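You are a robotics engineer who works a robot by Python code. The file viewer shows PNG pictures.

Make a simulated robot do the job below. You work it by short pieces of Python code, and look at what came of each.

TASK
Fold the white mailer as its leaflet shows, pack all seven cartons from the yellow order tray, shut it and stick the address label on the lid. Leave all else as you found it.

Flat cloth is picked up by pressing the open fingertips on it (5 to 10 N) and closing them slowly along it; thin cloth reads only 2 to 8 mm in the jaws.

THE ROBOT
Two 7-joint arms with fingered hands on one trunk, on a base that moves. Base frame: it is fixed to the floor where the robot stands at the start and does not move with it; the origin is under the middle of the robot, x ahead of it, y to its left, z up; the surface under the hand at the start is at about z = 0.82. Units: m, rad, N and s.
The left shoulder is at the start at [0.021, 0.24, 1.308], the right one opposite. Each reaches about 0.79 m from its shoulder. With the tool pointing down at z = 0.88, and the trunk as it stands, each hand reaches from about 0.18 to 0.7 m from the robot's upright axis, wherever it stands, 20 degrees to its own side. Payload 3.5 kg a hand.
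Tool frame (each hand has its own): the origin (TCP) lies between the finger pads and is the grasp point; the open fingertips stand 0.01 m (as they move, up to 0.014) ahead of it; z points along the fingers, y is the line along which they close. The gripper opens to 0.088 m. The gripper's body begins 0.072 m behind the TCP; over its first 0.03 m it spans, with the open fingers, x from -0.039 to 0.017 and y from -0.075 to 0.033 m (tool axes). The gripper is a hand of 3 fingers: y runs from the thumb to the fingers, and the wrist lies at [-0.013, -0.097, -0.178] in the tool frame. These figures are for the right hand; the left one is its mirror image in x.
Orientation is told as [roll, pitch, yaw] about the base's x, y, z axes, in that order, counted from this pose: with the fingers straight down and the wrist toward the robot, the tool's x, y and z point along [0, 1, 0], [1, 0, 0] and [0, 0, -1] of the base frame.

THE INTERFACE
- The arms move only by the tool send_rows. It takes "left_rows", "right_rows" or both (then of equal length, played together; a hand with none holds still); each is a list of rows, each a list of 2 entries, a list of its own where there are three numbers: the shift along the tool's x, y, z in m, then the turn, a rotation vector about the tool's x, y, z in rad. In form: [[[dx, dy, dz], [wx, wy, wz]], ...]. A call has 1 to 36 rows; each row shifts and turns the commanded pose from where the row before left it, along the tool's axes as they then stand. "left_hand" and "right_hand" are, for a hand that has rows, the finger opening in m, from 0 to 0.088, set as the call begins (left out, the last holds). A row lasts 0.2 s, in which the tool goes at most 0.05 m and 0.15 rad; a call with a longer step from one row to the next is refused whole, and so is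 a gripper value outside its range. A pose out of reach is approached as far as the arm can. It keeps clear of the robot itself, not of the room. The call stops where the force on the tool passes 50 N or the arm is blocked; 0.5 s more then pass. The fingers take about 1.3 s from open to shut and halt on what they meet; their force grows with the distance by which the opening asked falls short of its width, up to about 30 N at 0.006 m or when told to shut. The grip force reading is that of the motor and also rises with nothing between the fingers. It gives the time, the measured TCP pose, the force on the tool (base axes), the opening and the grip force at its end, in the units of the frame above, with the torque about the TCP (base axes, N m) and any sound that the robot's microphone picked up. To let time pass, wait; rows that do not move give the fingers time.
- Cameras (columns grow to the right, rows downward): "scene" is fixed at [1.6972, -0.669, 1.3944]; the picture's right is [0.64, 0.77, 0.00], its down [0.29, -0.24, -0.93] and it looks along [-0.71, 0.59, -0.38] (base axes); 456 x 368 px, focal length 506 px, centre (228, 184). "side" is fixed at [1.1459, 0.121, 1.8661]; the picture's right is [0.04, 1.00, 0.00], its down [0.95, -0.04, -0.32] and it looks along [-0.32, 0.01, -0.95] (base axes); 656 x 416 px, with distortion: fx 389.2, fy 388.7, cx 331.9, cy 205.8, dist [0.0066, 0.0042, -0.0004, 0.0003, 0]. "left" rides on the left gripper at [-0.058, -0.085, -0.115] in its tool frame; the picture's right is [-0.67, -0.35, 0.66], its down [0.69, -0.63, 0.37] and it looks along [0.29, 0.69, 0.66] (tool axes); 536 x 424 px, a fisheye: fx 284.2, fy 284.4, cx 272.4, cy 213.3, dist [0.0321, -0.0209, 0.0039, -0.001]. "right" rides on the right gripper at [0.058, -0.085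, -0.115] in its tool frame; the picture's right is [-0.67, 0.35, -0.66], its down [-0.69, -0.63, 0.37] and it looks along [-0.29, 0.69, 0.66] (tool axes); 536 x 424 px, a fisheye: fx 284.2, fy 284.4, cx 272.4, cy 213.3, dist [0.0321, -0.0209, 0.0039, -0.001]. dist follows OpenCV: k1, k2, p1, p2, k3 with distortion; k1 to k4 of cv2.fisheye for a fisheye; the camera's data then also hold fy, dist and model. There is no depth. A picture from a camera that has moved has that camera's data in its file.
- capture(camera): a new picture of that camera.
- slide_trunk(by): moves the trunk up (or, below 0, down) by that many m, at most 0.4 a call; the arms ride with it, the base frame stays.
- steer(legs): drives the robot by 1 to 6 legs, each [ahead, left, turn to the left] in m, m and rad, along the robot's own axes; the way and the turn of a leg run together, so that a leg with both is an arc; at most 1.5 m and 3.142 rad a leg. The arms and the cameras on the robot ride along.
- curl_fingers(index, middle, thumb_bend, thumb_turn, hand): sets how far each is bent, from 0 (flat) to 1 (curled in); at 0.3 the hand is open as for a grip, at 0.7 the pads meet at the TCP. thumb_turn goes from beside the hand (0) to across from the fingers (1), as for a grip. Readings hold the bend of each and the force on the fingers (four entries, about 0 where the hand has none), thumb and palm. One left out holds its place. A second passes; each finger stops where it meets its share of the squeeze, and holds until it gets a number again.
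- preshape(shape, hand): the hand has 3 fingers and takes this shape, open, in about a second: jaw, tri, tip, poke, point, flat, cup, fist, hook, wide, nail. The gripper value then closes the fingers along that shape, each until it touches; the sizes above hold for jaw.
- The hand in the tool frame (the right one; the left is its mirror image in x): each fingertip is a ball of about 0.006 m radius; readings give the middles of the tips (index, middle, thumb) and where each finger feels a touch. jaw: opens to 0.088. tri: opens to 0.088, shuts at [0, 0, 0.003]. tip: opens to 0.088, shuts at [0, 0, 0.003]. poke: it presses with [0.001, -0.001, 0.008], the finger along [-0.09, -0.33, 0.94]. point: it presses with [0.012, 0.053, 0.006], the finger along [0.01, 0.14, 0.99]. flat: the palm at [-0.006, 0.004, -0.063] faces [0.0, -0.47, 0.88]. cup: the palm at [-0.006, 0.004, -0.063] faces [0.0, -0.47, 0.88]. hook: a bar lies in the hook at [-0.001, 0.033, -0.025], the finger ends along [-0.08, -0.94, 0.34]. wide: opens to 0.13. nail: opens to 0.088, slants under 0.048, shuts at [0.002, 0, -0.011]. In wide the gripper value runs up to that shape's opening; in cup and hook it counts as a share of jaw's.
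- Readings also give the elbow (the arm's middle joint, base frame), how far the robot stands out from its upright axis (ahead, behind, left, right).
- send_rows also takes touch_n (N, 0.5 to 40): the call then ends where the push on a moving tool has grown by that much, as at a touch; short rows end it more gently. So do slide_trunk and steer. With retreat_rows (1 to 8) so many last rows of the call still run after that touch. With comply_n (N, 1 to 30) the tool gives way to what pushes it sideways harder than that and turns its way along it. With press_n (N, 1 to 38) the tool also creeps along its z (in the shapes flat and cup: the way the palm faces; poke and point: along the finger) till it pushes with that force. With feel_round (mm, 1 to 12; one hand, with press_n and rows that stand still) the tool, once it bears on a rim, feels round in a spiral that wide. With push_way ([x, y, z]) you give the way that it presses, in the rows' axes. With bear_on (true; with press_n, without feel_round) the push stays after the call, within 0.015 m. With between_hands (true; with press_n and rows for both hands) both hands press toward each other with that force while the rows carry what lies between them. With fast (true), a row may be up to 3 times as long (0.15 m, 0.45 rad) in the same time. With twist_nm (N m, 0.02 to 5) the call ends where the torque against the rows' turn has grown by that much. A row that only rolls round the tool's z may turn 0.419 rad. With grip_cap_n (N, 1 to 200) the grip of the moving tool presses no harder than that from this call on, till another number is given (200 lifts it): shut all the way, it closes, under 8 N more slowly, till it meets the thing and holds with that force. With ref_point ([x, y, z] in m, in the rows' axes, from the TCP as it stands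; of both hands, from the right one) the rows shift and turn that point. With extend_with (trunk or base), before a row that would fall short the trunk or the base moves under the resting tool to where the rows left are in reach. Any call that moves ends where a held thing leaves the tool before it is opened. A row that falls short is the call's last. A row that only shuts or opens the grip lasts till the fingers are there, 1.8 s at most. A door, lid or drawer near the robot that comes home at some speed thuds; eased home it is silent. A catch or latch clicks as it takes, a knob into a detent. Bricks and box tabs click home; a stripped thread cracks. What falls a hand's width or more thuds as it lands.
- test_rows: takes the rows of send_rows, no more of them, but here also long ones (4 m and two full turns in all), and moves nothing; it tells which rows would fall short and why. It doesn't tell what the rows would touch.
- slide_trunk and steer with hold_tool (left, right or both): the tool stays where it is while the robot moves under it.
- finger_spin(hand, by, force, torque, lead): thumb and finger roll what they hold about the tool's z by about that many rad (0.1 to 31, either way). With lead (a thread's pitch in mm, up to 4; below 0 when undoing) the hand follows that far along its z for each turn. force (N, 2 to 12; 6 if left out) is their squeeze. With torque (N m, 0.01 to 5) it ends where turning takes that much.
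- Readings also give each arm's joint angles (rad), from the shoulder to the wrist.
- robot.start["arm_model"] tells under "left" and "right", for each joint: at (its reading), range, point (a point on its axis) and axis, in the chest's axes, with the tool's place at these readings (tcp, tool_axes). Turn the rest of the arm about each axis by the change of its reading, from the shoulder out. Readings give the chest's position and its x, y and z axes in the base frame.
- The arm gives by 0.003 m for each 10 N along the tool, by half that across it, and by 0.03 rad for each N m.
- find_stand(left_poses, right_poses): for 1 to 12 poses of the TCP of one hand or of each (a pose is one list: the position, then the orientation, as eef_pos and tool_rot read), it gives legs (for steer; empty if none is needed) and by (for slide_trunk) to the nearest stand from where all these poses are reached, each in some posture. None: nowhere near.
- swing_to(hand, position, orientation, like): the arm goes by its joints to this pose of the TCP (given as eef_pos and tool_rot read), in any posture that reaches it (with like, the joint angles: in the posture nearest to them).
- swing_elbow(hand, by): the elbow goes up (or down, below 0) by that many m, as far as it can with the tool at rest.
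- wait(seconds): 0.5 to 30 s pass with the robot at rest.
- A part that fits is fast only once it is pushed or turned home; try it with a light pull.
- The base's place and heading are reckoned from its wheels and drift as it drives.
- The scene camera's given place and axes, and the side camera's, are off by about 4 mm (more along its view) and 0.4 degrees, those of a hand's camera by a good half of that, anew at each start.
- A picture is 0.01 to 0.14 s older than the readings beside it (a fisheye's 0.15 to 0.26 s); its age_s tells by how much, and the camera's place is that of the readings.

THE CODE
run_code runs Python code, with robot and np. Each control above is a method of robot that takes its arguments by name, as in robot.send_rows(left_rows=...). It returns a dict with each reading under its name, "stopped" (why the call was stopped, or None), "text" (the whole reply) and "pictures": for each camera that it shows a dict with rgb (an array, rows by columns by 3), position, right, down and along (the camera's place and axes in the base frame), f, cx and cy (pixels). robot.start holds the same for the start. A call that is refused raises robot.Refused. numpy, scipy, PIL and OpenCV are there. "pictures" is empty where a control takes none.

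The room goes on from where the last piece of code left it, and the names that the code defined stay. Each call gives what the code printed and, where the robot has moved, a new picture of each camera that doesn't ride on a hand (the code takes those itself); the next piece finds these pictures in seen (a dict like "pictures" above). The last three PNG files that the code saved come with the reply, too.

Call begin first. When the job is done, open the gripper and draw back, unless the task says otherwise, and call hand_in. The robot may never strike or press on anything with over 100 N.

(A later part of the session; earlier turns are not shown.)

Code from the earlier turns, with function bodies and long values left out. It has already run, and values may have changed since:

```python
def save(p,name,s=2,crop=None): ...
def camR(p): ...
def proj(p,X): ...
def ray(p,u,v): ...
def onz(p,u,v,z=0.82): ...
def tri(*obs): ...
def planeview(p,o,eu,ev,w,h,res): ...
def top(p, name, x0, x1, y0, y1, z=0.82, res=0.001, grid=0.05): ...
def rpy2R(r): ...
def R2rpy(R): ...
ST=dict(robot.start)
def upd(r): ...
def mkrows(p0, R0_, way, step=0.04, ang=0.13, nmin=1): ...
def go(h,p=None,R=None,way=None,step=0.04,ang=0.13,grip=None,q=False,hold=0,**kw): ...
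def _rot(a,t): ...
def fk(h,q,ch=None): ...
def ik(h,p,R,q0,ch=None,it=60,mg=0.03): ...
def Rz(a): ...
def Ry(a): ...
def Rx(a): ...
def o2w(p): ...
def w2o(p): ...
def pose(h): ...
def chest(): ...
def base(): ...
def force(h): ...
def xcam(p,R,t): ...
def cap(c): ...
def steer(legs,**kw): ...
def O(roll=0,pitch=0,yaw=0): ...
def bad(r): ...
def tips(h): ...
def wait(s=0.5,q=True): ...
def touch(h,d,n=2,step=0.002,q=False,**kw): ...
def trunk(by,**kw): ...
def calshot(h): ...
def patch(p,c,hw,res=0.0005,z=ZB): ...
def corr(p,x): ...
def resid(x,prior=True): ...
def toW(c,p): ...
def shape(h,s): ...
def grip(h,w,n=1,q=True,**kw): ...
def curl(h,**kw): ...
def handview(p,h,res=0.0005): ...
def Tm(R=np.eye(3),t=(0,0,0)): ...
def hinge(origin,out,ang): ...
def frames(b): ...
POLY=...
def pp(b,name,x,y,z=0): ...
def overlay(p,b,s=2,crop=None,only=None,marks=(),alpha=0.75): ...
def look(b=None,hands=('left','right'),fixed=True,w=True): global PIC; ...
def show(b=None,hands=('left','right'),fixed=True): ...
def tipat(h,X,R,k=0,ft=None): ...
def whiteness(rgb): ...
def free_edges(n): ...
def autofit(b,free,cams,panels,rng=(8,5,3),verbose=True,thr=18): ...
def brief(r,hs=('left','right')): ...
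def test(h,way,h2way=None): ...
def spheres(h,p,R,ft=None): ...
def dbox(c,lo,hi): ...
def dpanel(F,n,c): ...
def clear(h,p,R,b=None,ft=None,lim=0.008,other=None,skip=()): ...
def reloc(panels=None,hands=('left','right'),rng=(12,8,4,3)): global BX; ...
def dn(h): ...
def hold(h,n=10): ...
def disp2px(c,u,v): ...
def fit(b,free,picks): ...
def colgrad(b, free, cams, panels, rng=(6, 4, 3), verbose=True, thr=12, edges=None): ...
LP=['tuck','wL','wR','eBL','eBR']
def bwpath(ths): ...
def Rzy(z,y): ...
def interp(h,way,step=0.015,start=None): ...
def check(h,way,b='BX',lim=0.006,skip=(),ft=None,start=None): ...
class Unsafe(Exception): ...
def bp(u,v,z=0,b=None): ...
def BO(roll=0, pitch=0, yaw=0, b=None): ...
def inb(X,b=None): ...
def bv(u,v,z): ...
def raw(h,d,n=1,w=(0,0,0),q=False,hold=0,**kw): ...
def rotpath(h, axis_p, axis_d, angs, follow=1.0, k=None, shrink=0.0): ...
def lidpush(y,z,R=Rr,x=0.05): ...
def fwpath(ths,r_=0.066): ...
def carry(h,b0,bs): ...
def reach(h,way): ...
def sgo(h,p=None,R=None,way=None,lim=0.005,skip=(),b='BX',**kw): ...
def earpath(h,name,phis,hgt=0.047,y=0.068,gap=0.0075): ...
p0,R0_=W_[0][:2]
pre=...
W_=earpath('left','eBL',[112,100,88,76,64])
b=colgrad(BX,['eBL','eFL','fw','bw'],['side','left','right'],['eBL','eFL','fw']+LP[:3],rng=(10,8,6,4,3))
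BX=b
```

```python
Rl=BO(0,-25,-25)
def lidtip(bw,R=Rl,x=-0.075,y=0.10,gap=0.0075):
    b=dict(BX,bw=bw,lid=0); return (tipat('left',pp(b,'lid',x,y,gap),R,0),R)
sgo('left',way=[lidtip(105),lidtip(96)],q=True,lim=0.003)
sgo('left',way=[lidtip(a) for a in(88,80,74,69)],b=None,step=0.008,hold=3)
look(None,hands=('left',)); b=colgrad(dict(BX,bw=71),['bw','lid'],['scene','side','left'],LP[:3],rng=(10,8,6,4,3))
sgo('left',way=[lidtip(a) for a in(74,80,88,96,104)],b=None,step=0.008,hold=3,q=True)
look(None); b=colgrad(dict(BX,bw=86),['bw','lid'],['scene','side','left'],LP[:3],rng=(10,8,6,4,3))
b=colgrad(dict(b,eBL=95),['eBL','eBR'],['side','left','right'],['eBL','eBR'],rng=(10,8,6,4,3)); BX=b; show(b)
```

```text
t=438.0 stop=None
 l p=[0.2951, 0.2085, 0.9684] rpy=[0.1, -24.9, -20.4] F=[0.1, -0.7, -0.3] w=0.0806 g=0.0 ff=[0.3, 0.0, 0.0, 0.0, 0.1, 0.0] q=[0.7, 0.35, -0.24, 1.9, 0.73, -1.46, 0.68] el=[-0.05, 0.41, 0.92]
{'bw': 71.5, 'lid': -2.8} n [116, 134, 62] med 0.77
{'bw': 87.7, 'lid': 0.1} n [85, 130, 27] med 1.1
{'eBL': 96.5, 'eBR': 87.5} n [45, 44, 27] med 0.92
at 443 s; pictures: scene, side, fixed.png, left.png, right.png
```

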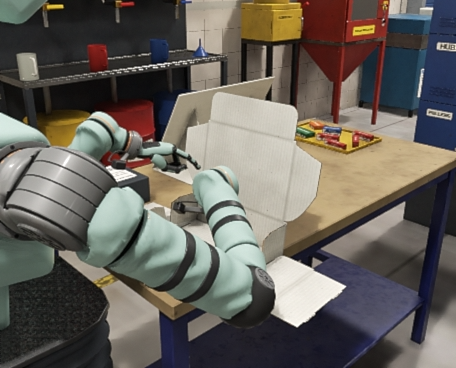

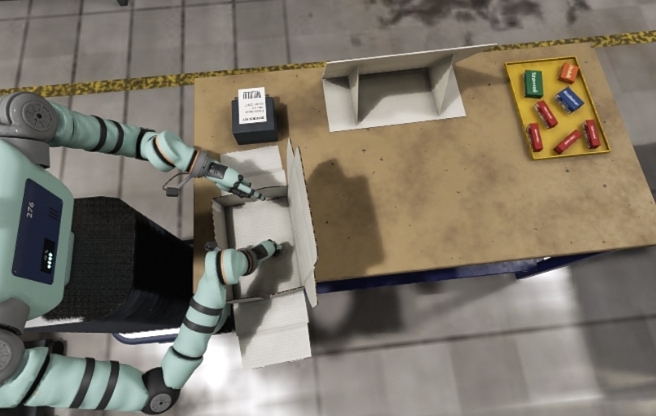

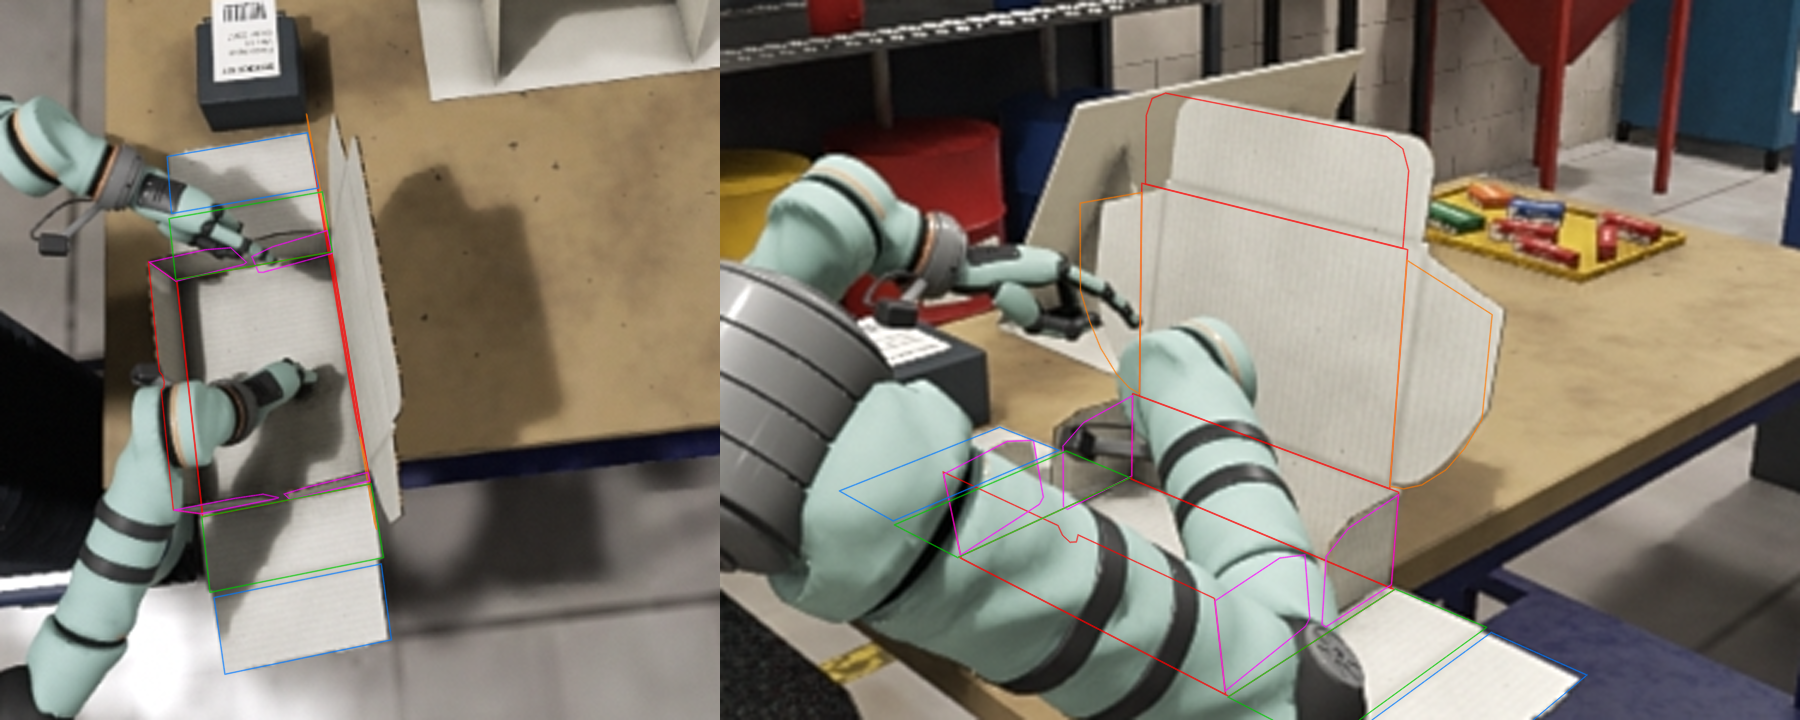

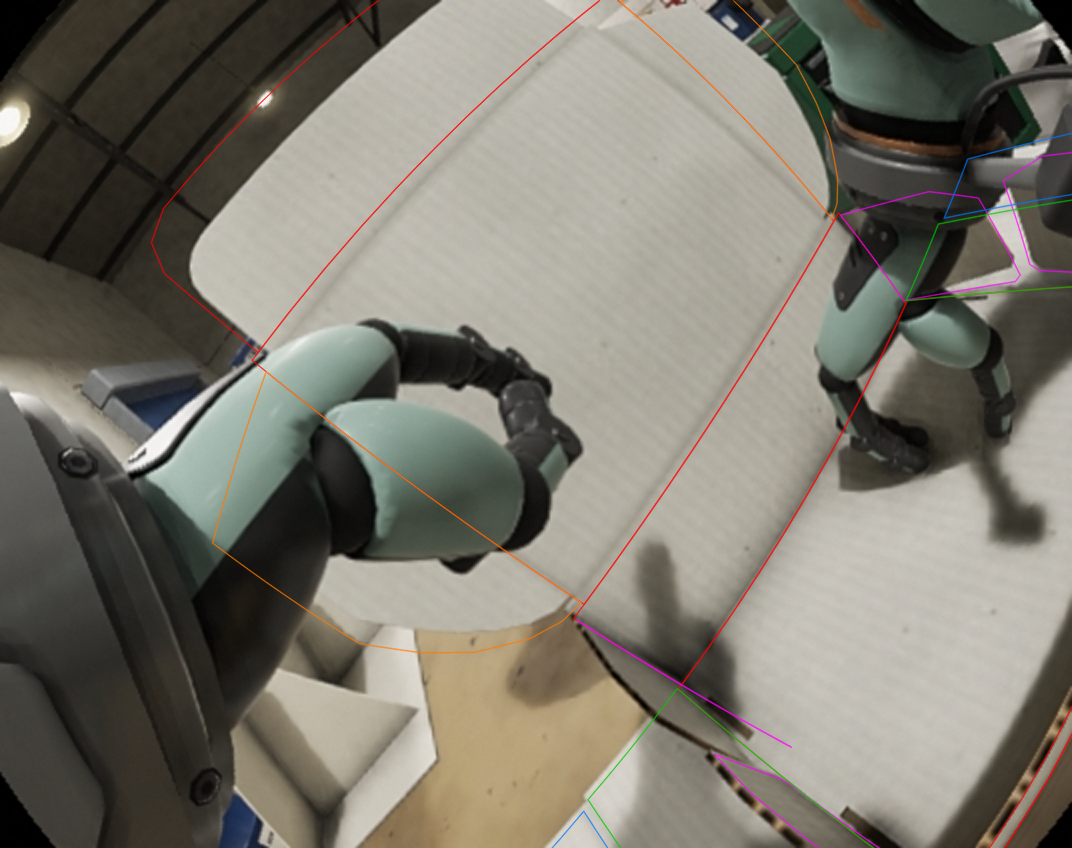

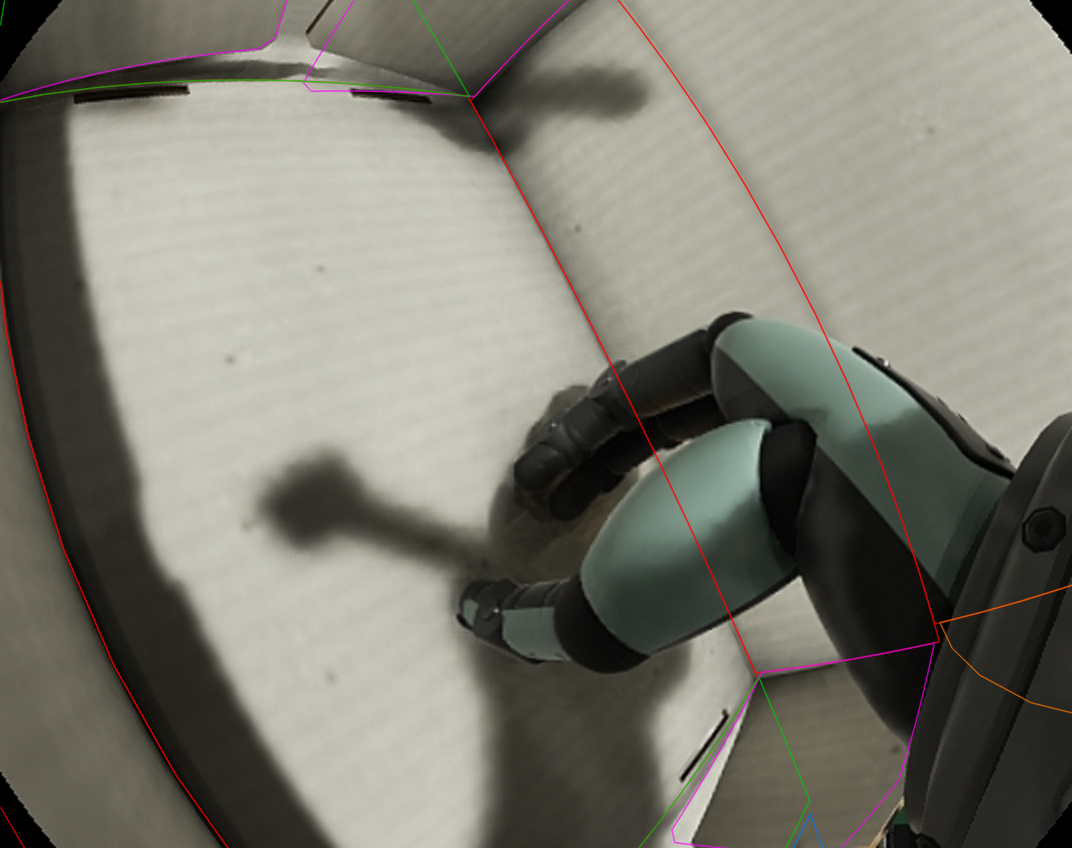

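```python
import inspect
BX['bw']=82.5; BX['eBL']=89; BX['eBR']=88
look(BX)
```

```text
at 444 s; pictures: scene, side, fixed.png, left.png, right.png
```

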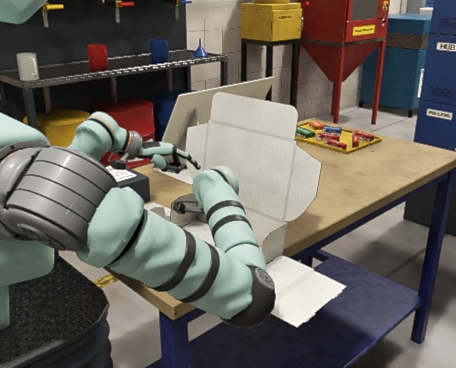

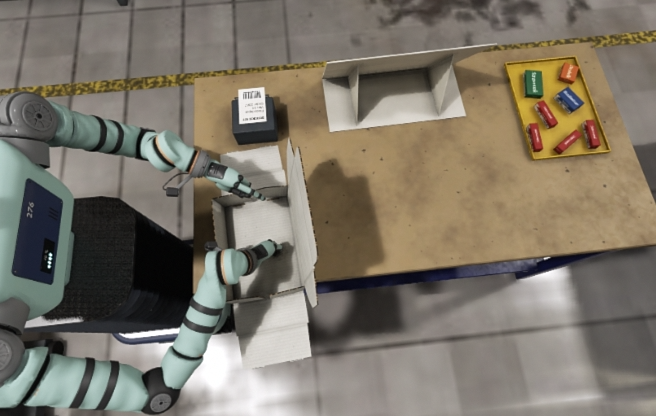

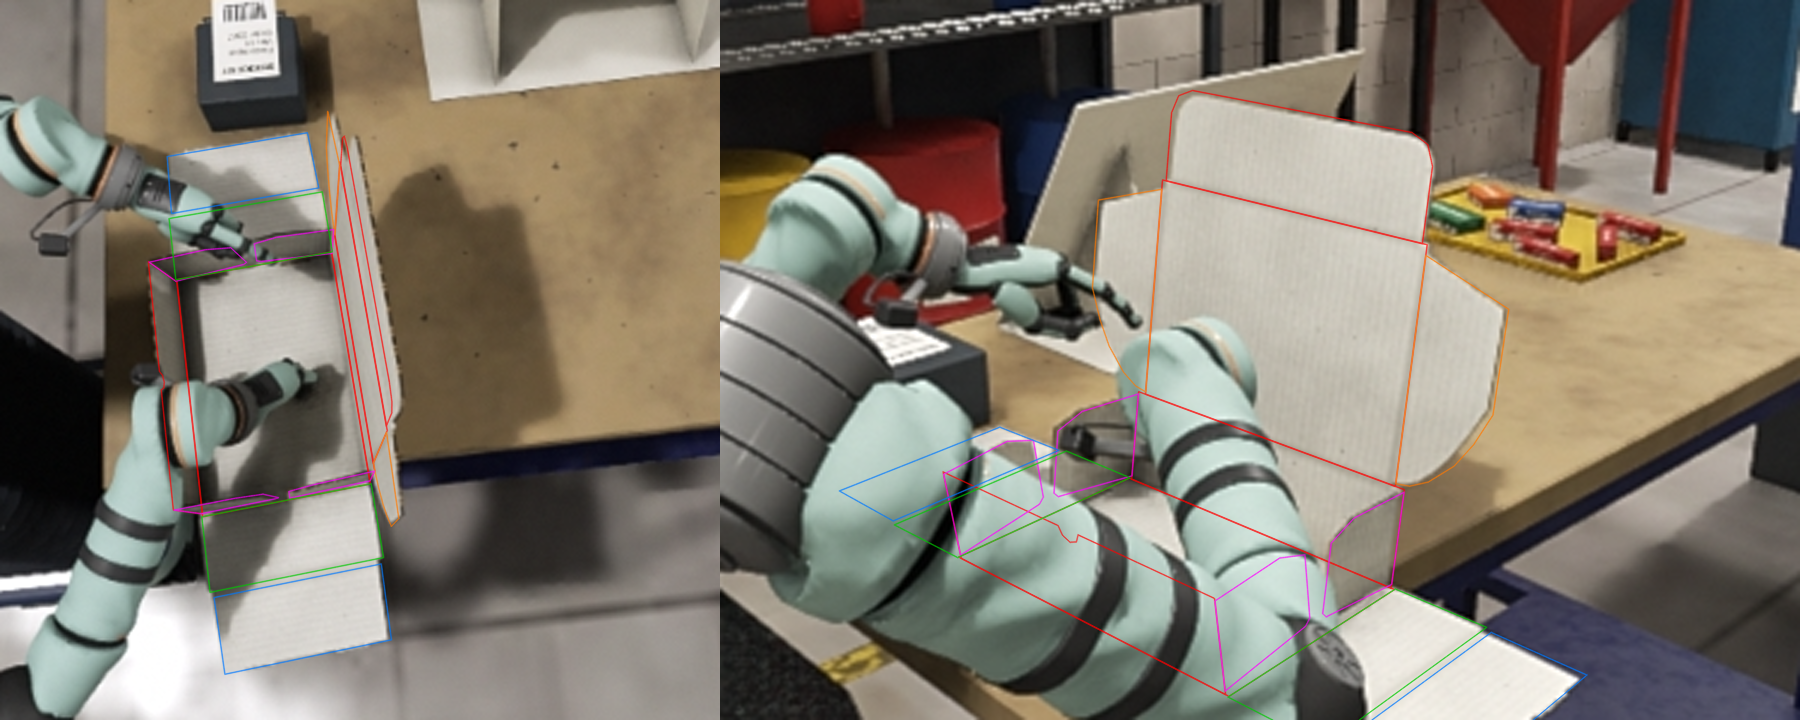

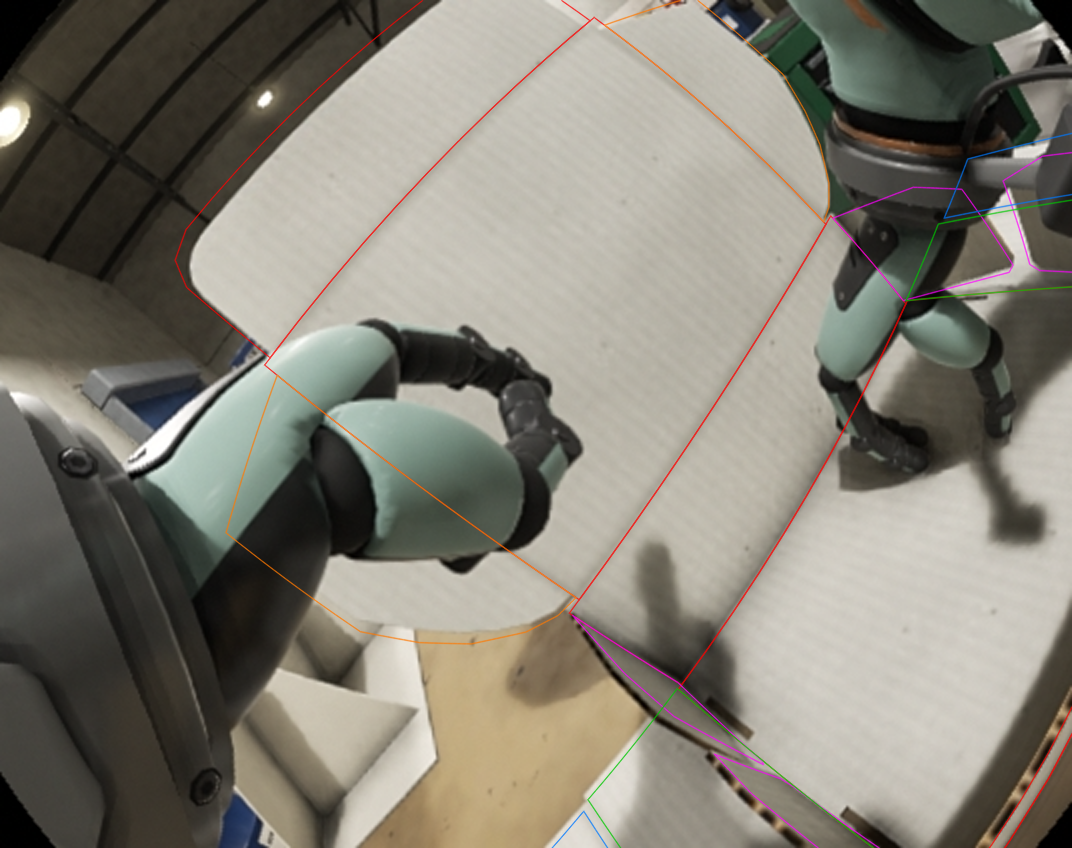

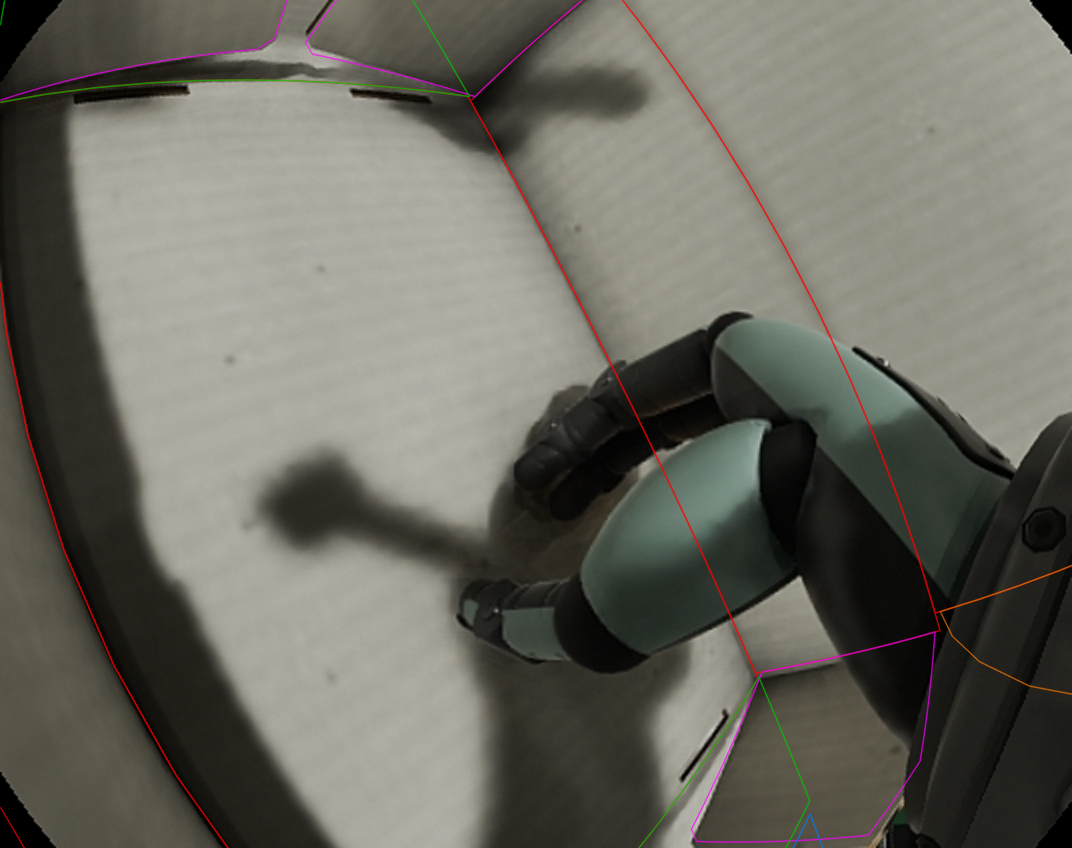

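```python
b=colgrad(BX,['bw','lid','tuck'],['side','scene','left'],['lid','tuck','wL','wR'])
```

```text
{'bw': 83.2, 'lid': -2.5, 'tuck': -1.0} n [130, 119, 73] med 0.75
at 444 s; pictures: none, as the robot has not moved
```

```python
BX.update(bw=83.0,lid=-2.5,tuck=-1)
brief(wait(0.5))
print(chest(),base())
p,R=pose('right')
raw('right',[0,0,0.02],n=3)
way=[(bp(0.06,-0.01,0.13),R),(bp(0.17,-0.03,0.14),BO(0,-10,35))]
print(check('right',way),reach('right',way))
```

```text
t=444.1 stop=None
 l p=[0.1898, 0.1971, 0.9715] rpy=[-0.1, -25.2, -20.7] F=[0.1, 0.5, 0.2] w=0.0806 g=0.1 ff=[0.1, 0.0, 0.0, 0.0, 0.1, 0.1] q=[0.49, 0.3, -0.3, 2.3, 0.72, -1.71, 0.84] el=[-0.11, 0.41, 0.89]
 r p=[0.206, 0.0651, 0.8342] rpy=[0.0, 3.3, 29.9] F=[1.6, -0.5, 13.0] w=0.0315 g=0.1 ff=[13.8, 0.0, 0.0, 0.0, 0.0, 0.1] q=[0.86, 0.48, -0.78, 1.74, 1.04, -1.58, 1.0] el=[-0.02, -0.22, 0.96]
(array([-0.28758773,  0.10273223,  1.1544    ]), array([[ 9.90966354e-01,  8.65451788e-03,  1.33697034e-01],
       [-8.60092678e-03,  9.99966194e-01, -8.96123667e-04],
       [-1.33700000e-01, -3.00000000e-04,  9.91000000e-01]])) [-0.3025  0.1009 -0.0118]
t=445.7 stop=None
 r p=[0.2062, 0.0647, 0.8479] rpy=[-0.1, 4.1, 29.9] F=[0.4, 0.7, -0.3] w=0.0321 g=0.0 ff=[0.1, 0.1, 0.0, 0.0, 0.0, 0.0] q=[0.88, 0.48, -0.77, 1.76, 1.09, -1.64, 1.03] el=[-0.01, -0.22, 0.97]
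{} None
at 446 s; pictures: scene, side
```

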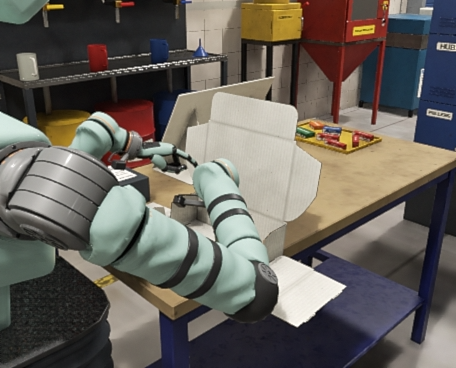

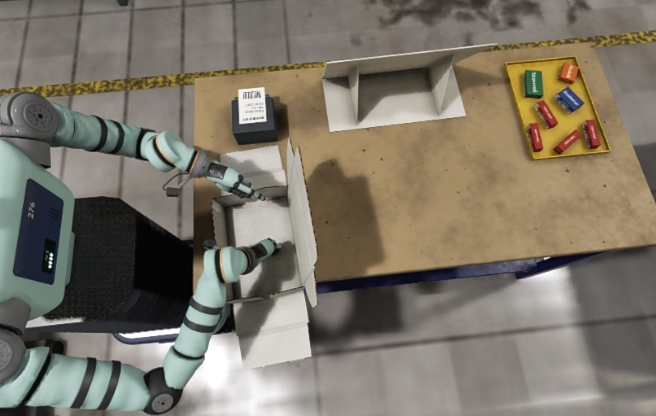

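```python
sgo('right',way=way+[(bp(0.26,-0.05,0.13),BO(0,-20,35))])
w=[(bp(-0.08,-0.02,0.15),BO(0,-10,-25))]
sgo('left',way=w)
shape('left','jaw'); grip('left',0.03,n=6); wait(0.5)
print(ST['left_fingertips'])
w=[(bp(-0.025,0.012,0.11),BO(0,4,-25)),(bp(-0.025,0.012,0.02),BO(0,4,-25))]
print(check('left',w),reach('left',w))
```

```text
t=448.5 stop=None
 r p=[0.1643, -0.1708, 0.9491] rpy=[0.3, -19.8, 39.0] F=[0.5, 0.5, 0.2] w=0.0321 g=0.0 ff=[0.1, 0.0, 0.1, 0.0, 0.1, 0.0] q=[0.22, 0.92, 0.08, 2.13, 1.59, -1.24, 0.15] el=[-0.19, -0.38, 0.97]
t=450.2 stop=None
 l p=[0.1675, 0.1732, 0.9713] rpy=[0.3, -10.1, -20.4] F=[0.7, 0.2, -0.5] w=0.0806 g=0.1 ff=[0.0, 0.1, 0.1, 0.0, 0.0, 0.1] q=[0.66, 0.22, -0.33, 2.24, 1.04, -2.27, 1.18] el=[-0.06, 0.37, 0.91]
[[-0.0052, 0.0212, 0.003], [0.0092, 0.0208, 0.0029], [-0.0003, -0.0219, 0.0025]]
{} None
at 454 s; pictures: scene, side
```

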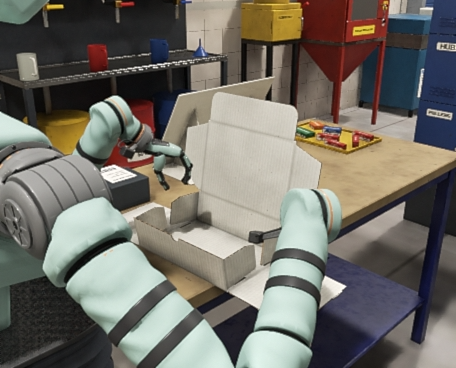

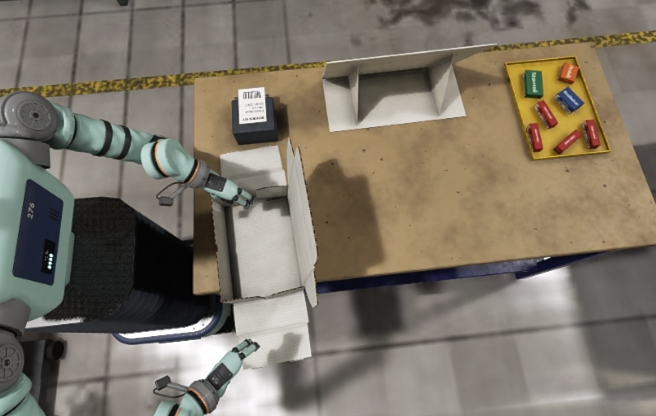

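```python
sgo('left',way=w)
touch('left',[0,0,-0.014],n=3)
hold('left',16)
curl('right',index=0.08,middle=0.08,thumb_bend=0.66,thumb_turn=1); wait(1.5)
print(ST['right_fingertips'],ST['right_finger bend'] if 'right_finger bend' in ST else [k for k in ST if k.startswith('right')])
look(BX)
b=autofit(BX,['X','Y','yaw'],['side'],list(POLY),rng=(5,3))
```

```text
t=456.1 stop=None
 l p=[0.2033, 0.12, 0.841] rpy=[0.1, 4.2, -20.4] F=[0.5, -0.3, -0.2] w=0.0284 g=0.0 ff=[0.0, 0.1, 0.1, 0.1, 0.0, 0.0] q=[0.74, 0.25, -0.59, 1.74, 0.9, -1.87, 1.12] el=[-0.04, 0.37, 0.92]
t=457.8 stop=stopped in row 6 (left hand): the force on the tool changed by as much as was asked; the c
 l p=[0.2041, 0.118, 0.8337] rpy=[0.1, 4.1, -20.4] F=[0.9, -0.4, 1.6] w=0.0286 g=0.0 ff=[0.9, 0.2, 0.1, 0.0, 0.1, 0.0] q=[0.74, 0.25, -0.6, 1.73, 0.88, -1.84, 1.11] el=[-0.04, 0.37, 0.92]
t=458.9 stop=None
 l p=[0.2047, 0.1187, 0.8334] rpy=[-0.2, 3.2, -20.4] F=[2.6, -0.0, 16.6] w=0.0284 g=0.0 ff=[16.0, 1.1, 0.1, 0.0, 0.0, 0.0] q=[0.74, 0.25, -0.61, 1.73, 0.86, -1.81, 1.1] el=[-0.04, 0.37, 0.92]
[[0.0082, 0.0667, -0.0069], [-0.0094, 0.0802, -0.0079], [0.0001, -0.0109, 0.0031]] ['right_eef_pos', 'right_tool_rot', 'right_ft_force', 'right_torque', 'right_gripper_width', 'right_grasp_force', 'right_shape', 'right_bend', 'right_finger forces', 'right_fingertips', 'right_joint angles', 'right_elbow', "right joints allow a turn about the tool's z of", 'right_mean force', 'right hand out of reach, approached as far as the arm can', 'right_touch', 'right_still pressing with']
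{'X': 0.1924, 'Y': 0.0954, 'yaw': 274.2} n [175] med 0.28
at 463 s; pictures: scene, side, fixed.png, left.png, right.png
```

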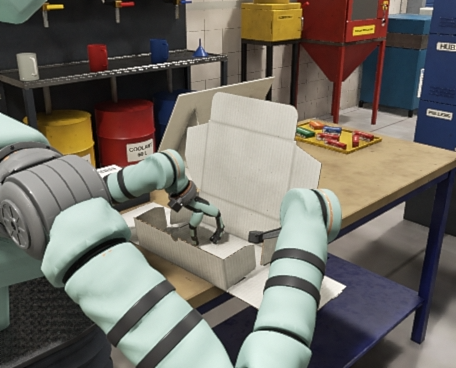

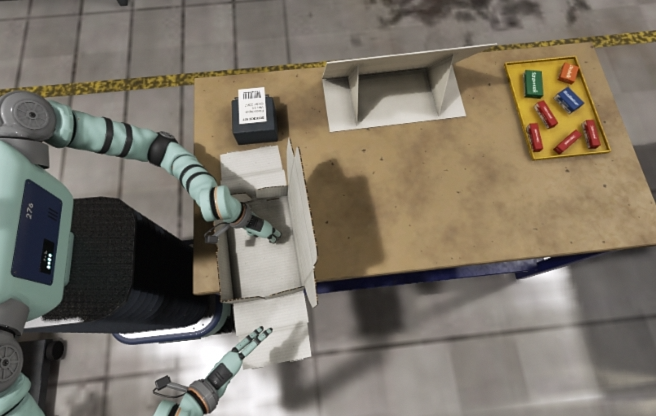

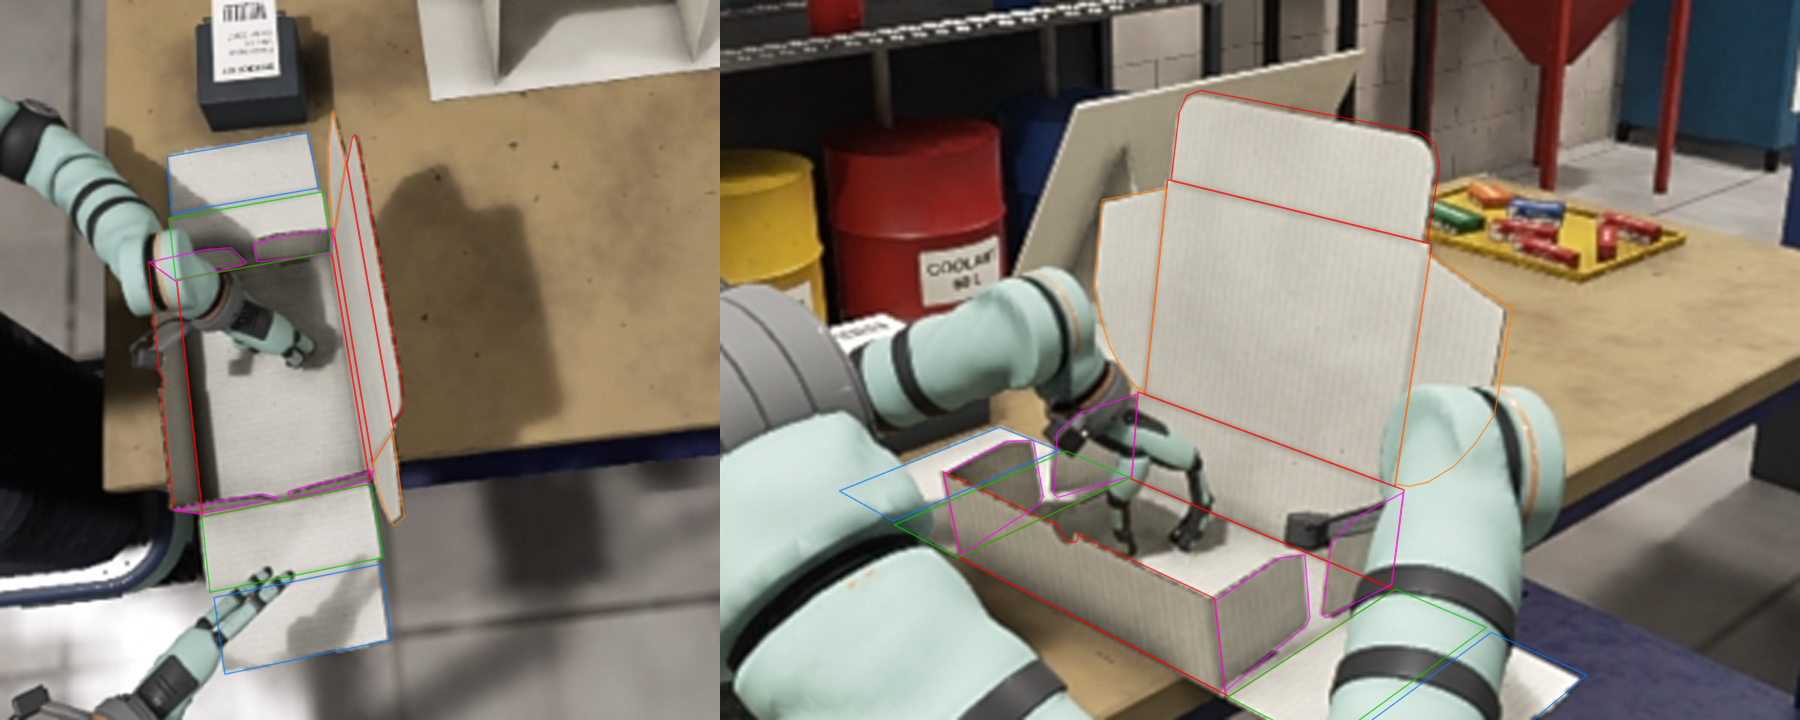

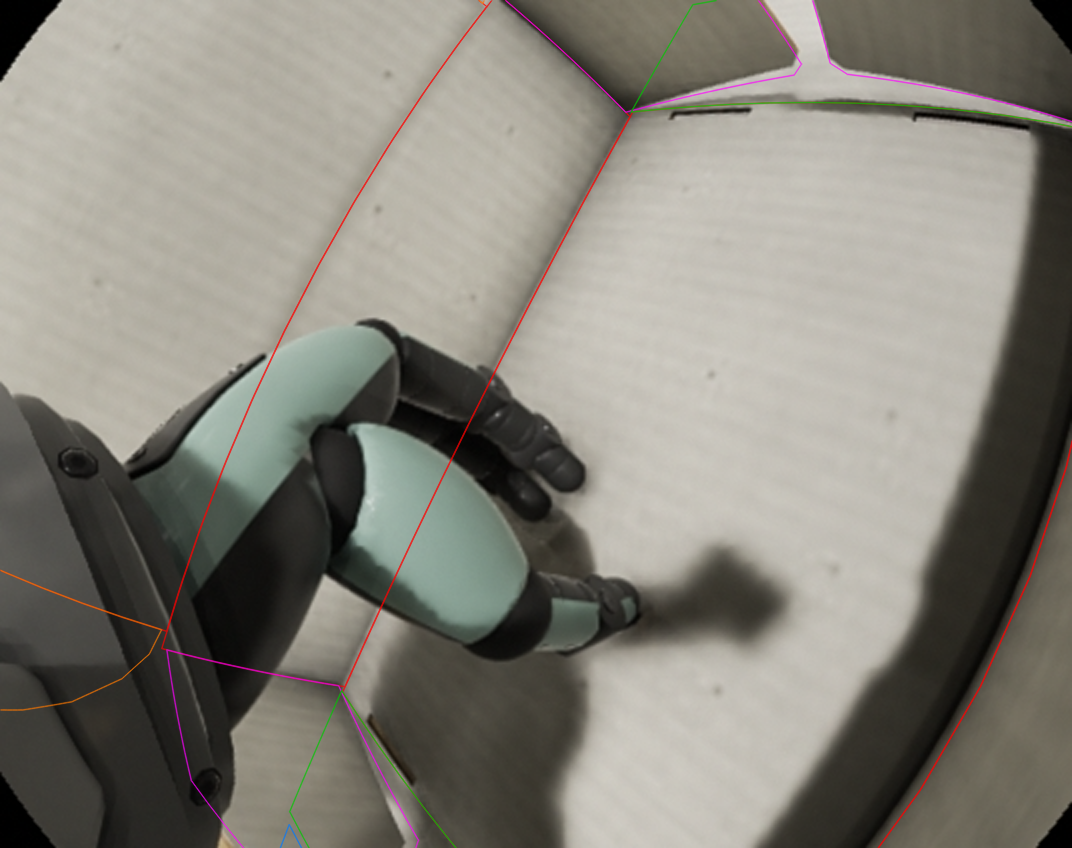

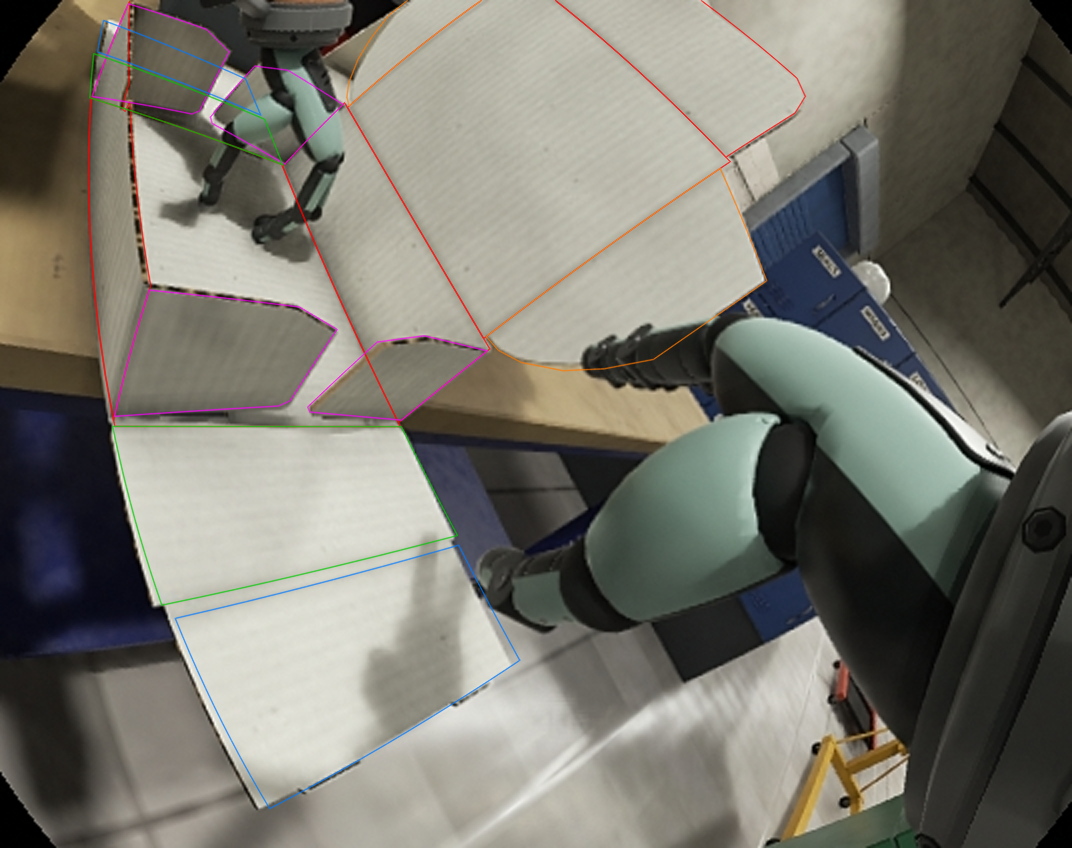

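```python
BX.update(X=0.193,Y=0.0945,yaw=274.3)
print(ST['right_bend'],ST['right_fingertips'],ST['right_finger forces'])
curl('right',index=0.05,middle=0.1); wait(1.5)
print(ST['right_bend'],ST['right_fingertips'])
def swpose(h,th,ph,r,v,pitch,yaw,off=0.0075,k=1,ft=None):
    s=1 if h=='right' else -1; n='R' if s>0 else 'L'
    b=dict(BX); b['s'+n]=th; b['i'+n]=ph
    F=frames(b)['i'+n]; 
    # sign of panel x along +v
    sx=np.sign((F[:3,0])@bv(0,1,0))
    X=(F@np.array([sx*v,r,-off,1]))[:3]
    R=BO(0,pitch,s*yaw)
    return tipat(h,X,R,k,ft),R,b
def chk2(h,P,lim=0.006,ft=None):
    oh='left' if h=='right' else 'right'; ot=spheres(oh,*pose(oh))
    for p,R,b in P:
        n='R' if h=='right' else 'L'
        T=[np.round(inb(p+R@np.array(t)),3).tolist() for t in (ST[h+'_fingertips'] if ft is None else ft)]
        print(b['s'+n],b['i'+n],clear(h,p,R,b,ft,lim,ot),'mid',T[1],'thumb',T[2])
P=[swpose('right',th,0,0.052,v,pi,ya,off) for th,v,pi,ya,off in [(0,-0.035,-58,40,0.02),(0,-0.035,-58,40,0.0075),(15,-0.03,-55,45,0.0075),(30,-0.025,-52,50,0.0075),(45,-0.02,-50,55,0.0075),(60,-0.015,-48,62,0.0075),(75,-0.01,-46,70,0.0075),(88,-0.005,-45,75,0.0075)]]
P+=[swpose('right',88,ph,0.055,0,pi,ya) for ph,pi,ya in [(20,-43,78),(40,-40,80),(60,-37,83),(80,-33,85),(95,-25,88)]]
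chk2('right',P)
pre=[(bp(0.33,-0.13,0.08),BO(0,-40,35)),(P[0][0]+bv(0.06,-0.07,0),P[0][1])]
print(check('right',pre+[P[0][:2]]))
print(robot.test_rows(right_rows=mkrows(*pose('right'),[(w[0],w[1],1) for w in pre+P]))['text'])
```

```text
[0.13, 0.08, 0.41, 1.0] [[0.0083, 0.0677, -0.0077], [-0.0094, 0.0802, -0.0079], [0.0002, -0.0119, 0.0023]] [0.0, 0.0, 0.0, 0.0, 0.0, 0.1]
[0.06, 0.1, 0.37, 1.0] [[0.009, 0.0751, -0.0136], [-0.009, 0.0778, -0.0062], [0.0008, -0.0129, 0.0028]]
0 0 {'idx/iR': 3} mid [0.275, -0.035, -0.018] thumb [0.294, -0.072, -0.1]
0 0 {'idx/iR': -9, 'idxT/iR': -2, 'mid/iR': 1, 'midT/iR': 0} mid [0.275, -0.035, -0.006] thumb [0.294, -0.072, -0.088]
15 0 {'idx/iR': -9, 'idxT/iR': -4, 'mid/iR': 3, 'midT/iR': 0} mid [0.272, -0.03, 0.03] thumb [0.297, -0.068, -0.05]
30 0 {'idx/iR': -7, 'idxT/iR': -5, 'midT/iR': 0} mid [0.26, -0.025, 0.064] thumb [0.291, -0.064, -0.014]
45 0 {'idx/iR': -2, 'idxT/iR': -5, 'midT/iR': 0} mid [0.24, -0.02, 0.093] thumb [0.277, -0.058, 0.018]
60 0 {'idx/iR': 4, 'idxT/iR': -3, 'midT/iR': 0} mid [0.213, -0.015, 0.116] thumb [0.256, -0.049, 0.043]
75 0 {'idxT/iR': 0, 'midT/iR': 0} mid [0.181, -0.01, 0.132] thumb [0.23, -0.038, 0.06]
88 0 {'idxT/iR': 2, 'midT/iR': 0} mid [0.15, -0.005, 0.138] thumb [0.204, -0.029, 0.068]
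88 20 {'idxT/iR': 4, 'midT/iR': 0} mid [0.13, 0.0, 0.141] thumb [0.187, -0.022, 0.073]
88 40 {'idxT/iR': 5, 'midT/iR': 0} mid [0.111, 0.0, 0.134] thumb [0.172, -0.021, 0.069]
88 60 {'idxT/iR': 6, 'midT/iR': 0} mid [0.095, -0.0, 0.121] thumb [0.161, -0.018, 0.06]
88 80 {'idxT/iR': 6, 'midT/iR': 0} mid [0.085, -0.0, 0.104] thumb [0.155, -0.016, 0.047]
88 95 {'idxT/iR': 5, 'mid/iR': 5, 'midT/iR': 0} mid [0.081, -0.0, 0.089] thumb [0.159, -0.012, 0.043]
{'idx/iR': 3}
every row is in reach
right fingertips at the last pose, as now bent (base frame): [[1.031, -0.102, 0.914], [1.024, -0.085, 0.909], [1.103, -0.09, 0.863]]
at 466 s; pictures: scene, side
```

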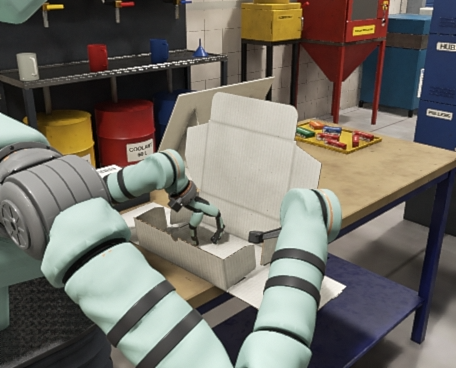

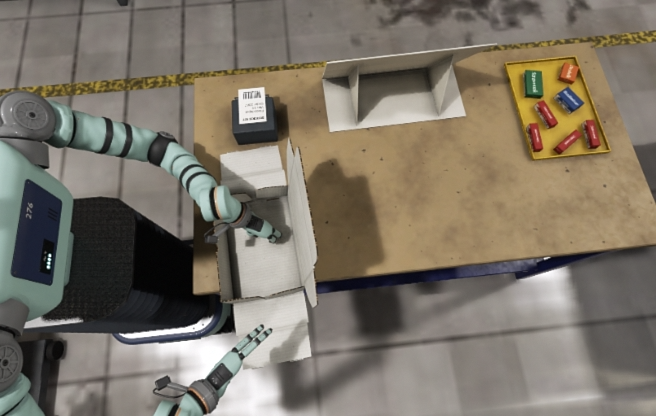

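```python
P=[swpose('right',th,0,0.052,v,pi,ya,off) for th,v,pi,ya,off in [(0,-0.035,-48,40,0.025),(0,-0.035,-48,40,0.009),(15,-0.03,-48,45,0.009),(30,-0.025,-48,50,0.009),(45,-0.02,-48,55,0.009),(60,-0.015,-47,62,0.009)]]
chk2('right',P)
pre=[(bp(0.33,-0.14,0.09),BO(0,-40,35)),(P[0][0]+bv(0.06,-0.07,0),P[0][1])]
sgo('right',way=pre+[P[0][:2]])
for p,R,b in P[1:]:
    r=go('right',p,R,step=0.012,ang=0.05)
    if bad(r): break
BX['sR']=60
look(BX)
```

```text
0 0 {'idx/iR': 0} mid [0.275, -0.035, -0.024] thumb [0.302, -0.083, -0.097]
0 0 {'idx/iR': -6, 'idxT/iR': -1, 'mid/iR': -1, 'midT/iR': 2} mid [0.275, -0.035, -0.008] thumb [0.302, -0.083, -0.081]
15 0 {'idx/iR': -9, 'idxT/iR': -3, 'mid/iR': 3, 'midT/iR': 2} mid [0.273, -0.03, 0.028] thumb [0.304, -0.075, -0.045]
30 0 {'idx/iR': -7, 'idxT/iR': -4, 'midT/iR': 2} mid [0.261, -0.025, 0.062] thumb [0.296, -0.067, -0.011]
45 0 {'idx/iR': -2, 'idxT/iR': -4, 'midT/iR': 1} mid [0.241, -0.02, 0.092] thumb [0.28, -0.059, 0.019]
60 0 {'idx/iR': 5, 'idxT/iR': -2, 'midT/iR': 1} mid [0.214, -0.015, 0.116] thumb [0.258, -0.05, 0.043]
Traceback (most recent call last):
  File "code77", line 4, in <module>
    sgo('right',way=pre+[P[0][:2]])
    ~~~^^^^^^^^^^^^^^^^^^^^^^^^^^^^
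  File "code58", line 9, in sgo
    if c: raise Unsafe(str(c))
          ^^^^^^^^^^^^^^^^^^^^
Unsafe: {'idx/iR': 0}
at 466 s; pictures: none, as the robot has not moved
```

```python
p0=P[0][0]+[0,0,-0.012]
pre=[(bp(0.33,-0.14,0.09),BO(0,-40,35)),(p0+bv(0.06,-0.07,0),P[0][1]),(p0,P[0][1])]
sgo('right',way=pre)
for p,R,b in P[1:]:
    r=go('right',p,R,step=0.012,ang=0.05)
    if bad(r): break
BX['sR']=60
look(BX)
```

```text
t=468.5 stop=None
 r p=[0.1396, -0.2106, 0.7233] rpy=[-0.1, -48.0, 44.4] F=[-0.7, -0.5, -0.5] w=0.0771 g=0.1 ff=[0.0, 0.1, 0.0, 0.0, 0.0, 0.0] q=[0.08, 0.31, 0.35, 1.28, 2.28, -1.39, -1.4] el=[-0.24, -0.24, 0.87]
t=469.6 stop=None
 r p=[0.1375, -0.2073, 0.7504] rpy=[-0.1, -47.9, 44.2] F=[0.9, 0.5, -0.9] w=0.0771 g=0.1 ff=[0.0, 0.4, 0.0, 0.1, 0.0, 0.1] q=[0.04, 0.32, 0.34, 1.41, 2.25, -1.34, -1.31] el=[-0.25, -0.24, 0.87]
t=470.9 stop=None
 r p=[0.1453, -0.2116, 0.7865] rpy=[-0.0, -47.8, 49.3] F=[1.2, -0.7, -0.7] w=0.0780 g=0.7 ff=[1.2, 0.0, 0.1, 0.0, 0.0, 0.1] q=[0.07, 0.41, 0.31, 1.45, 2.3, -1.39, -1.19] el=[-0.24, -0.27, 0.87]
t=472.2 stop=None
 r p=[0.154, -0.1996, 0.8198] rpy=[0.2, -48.1, 54.2] F=[-0.1, -0.2, -0.8] w=0.0791 g=0.4 ff=[1.0, 0.1, 0.0, 0.0, 0.0, 0.0] q=[0.11, 0.48, 0.27, 1.5, 2.34, -1.43, -1.09] el=[-0.23, -0.28, 0.88]
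t=473.3 stop=None
 r p=[0.1571, -0.1849, 0.8504] rpy=[0.0, -48.2, 59.3] F=[-0.4, -0.2, -1.5] w=0.0802 g=0.5 ff=[0.9, 0.0, 0.0, 0.1, 0.0, 0.0] q=[0.15, 0.53, 0.23, 1.55, 2.37, -1.45, -1.01] el=[-0.21, -0.3, 0.9]
t=474.5 stop=None
 r p=[0.1667, -0.1609, 0.8752] rpy=[-0.3, -46.9, 66.6] F=[-0.2, -0.4, -0.6] w=0.0728 g=0.7 ff=[0.8, 0.0, 0.1, 0.0, 0.0, 0.1] q=[0.24, 0.59, 0.16, 1.55, 2.41, -1.51, -0.93] el=[-0.18, -0.31, 0.9]
at 475 s; pictures: scene, side, fixed.png, left.png, right.png
```

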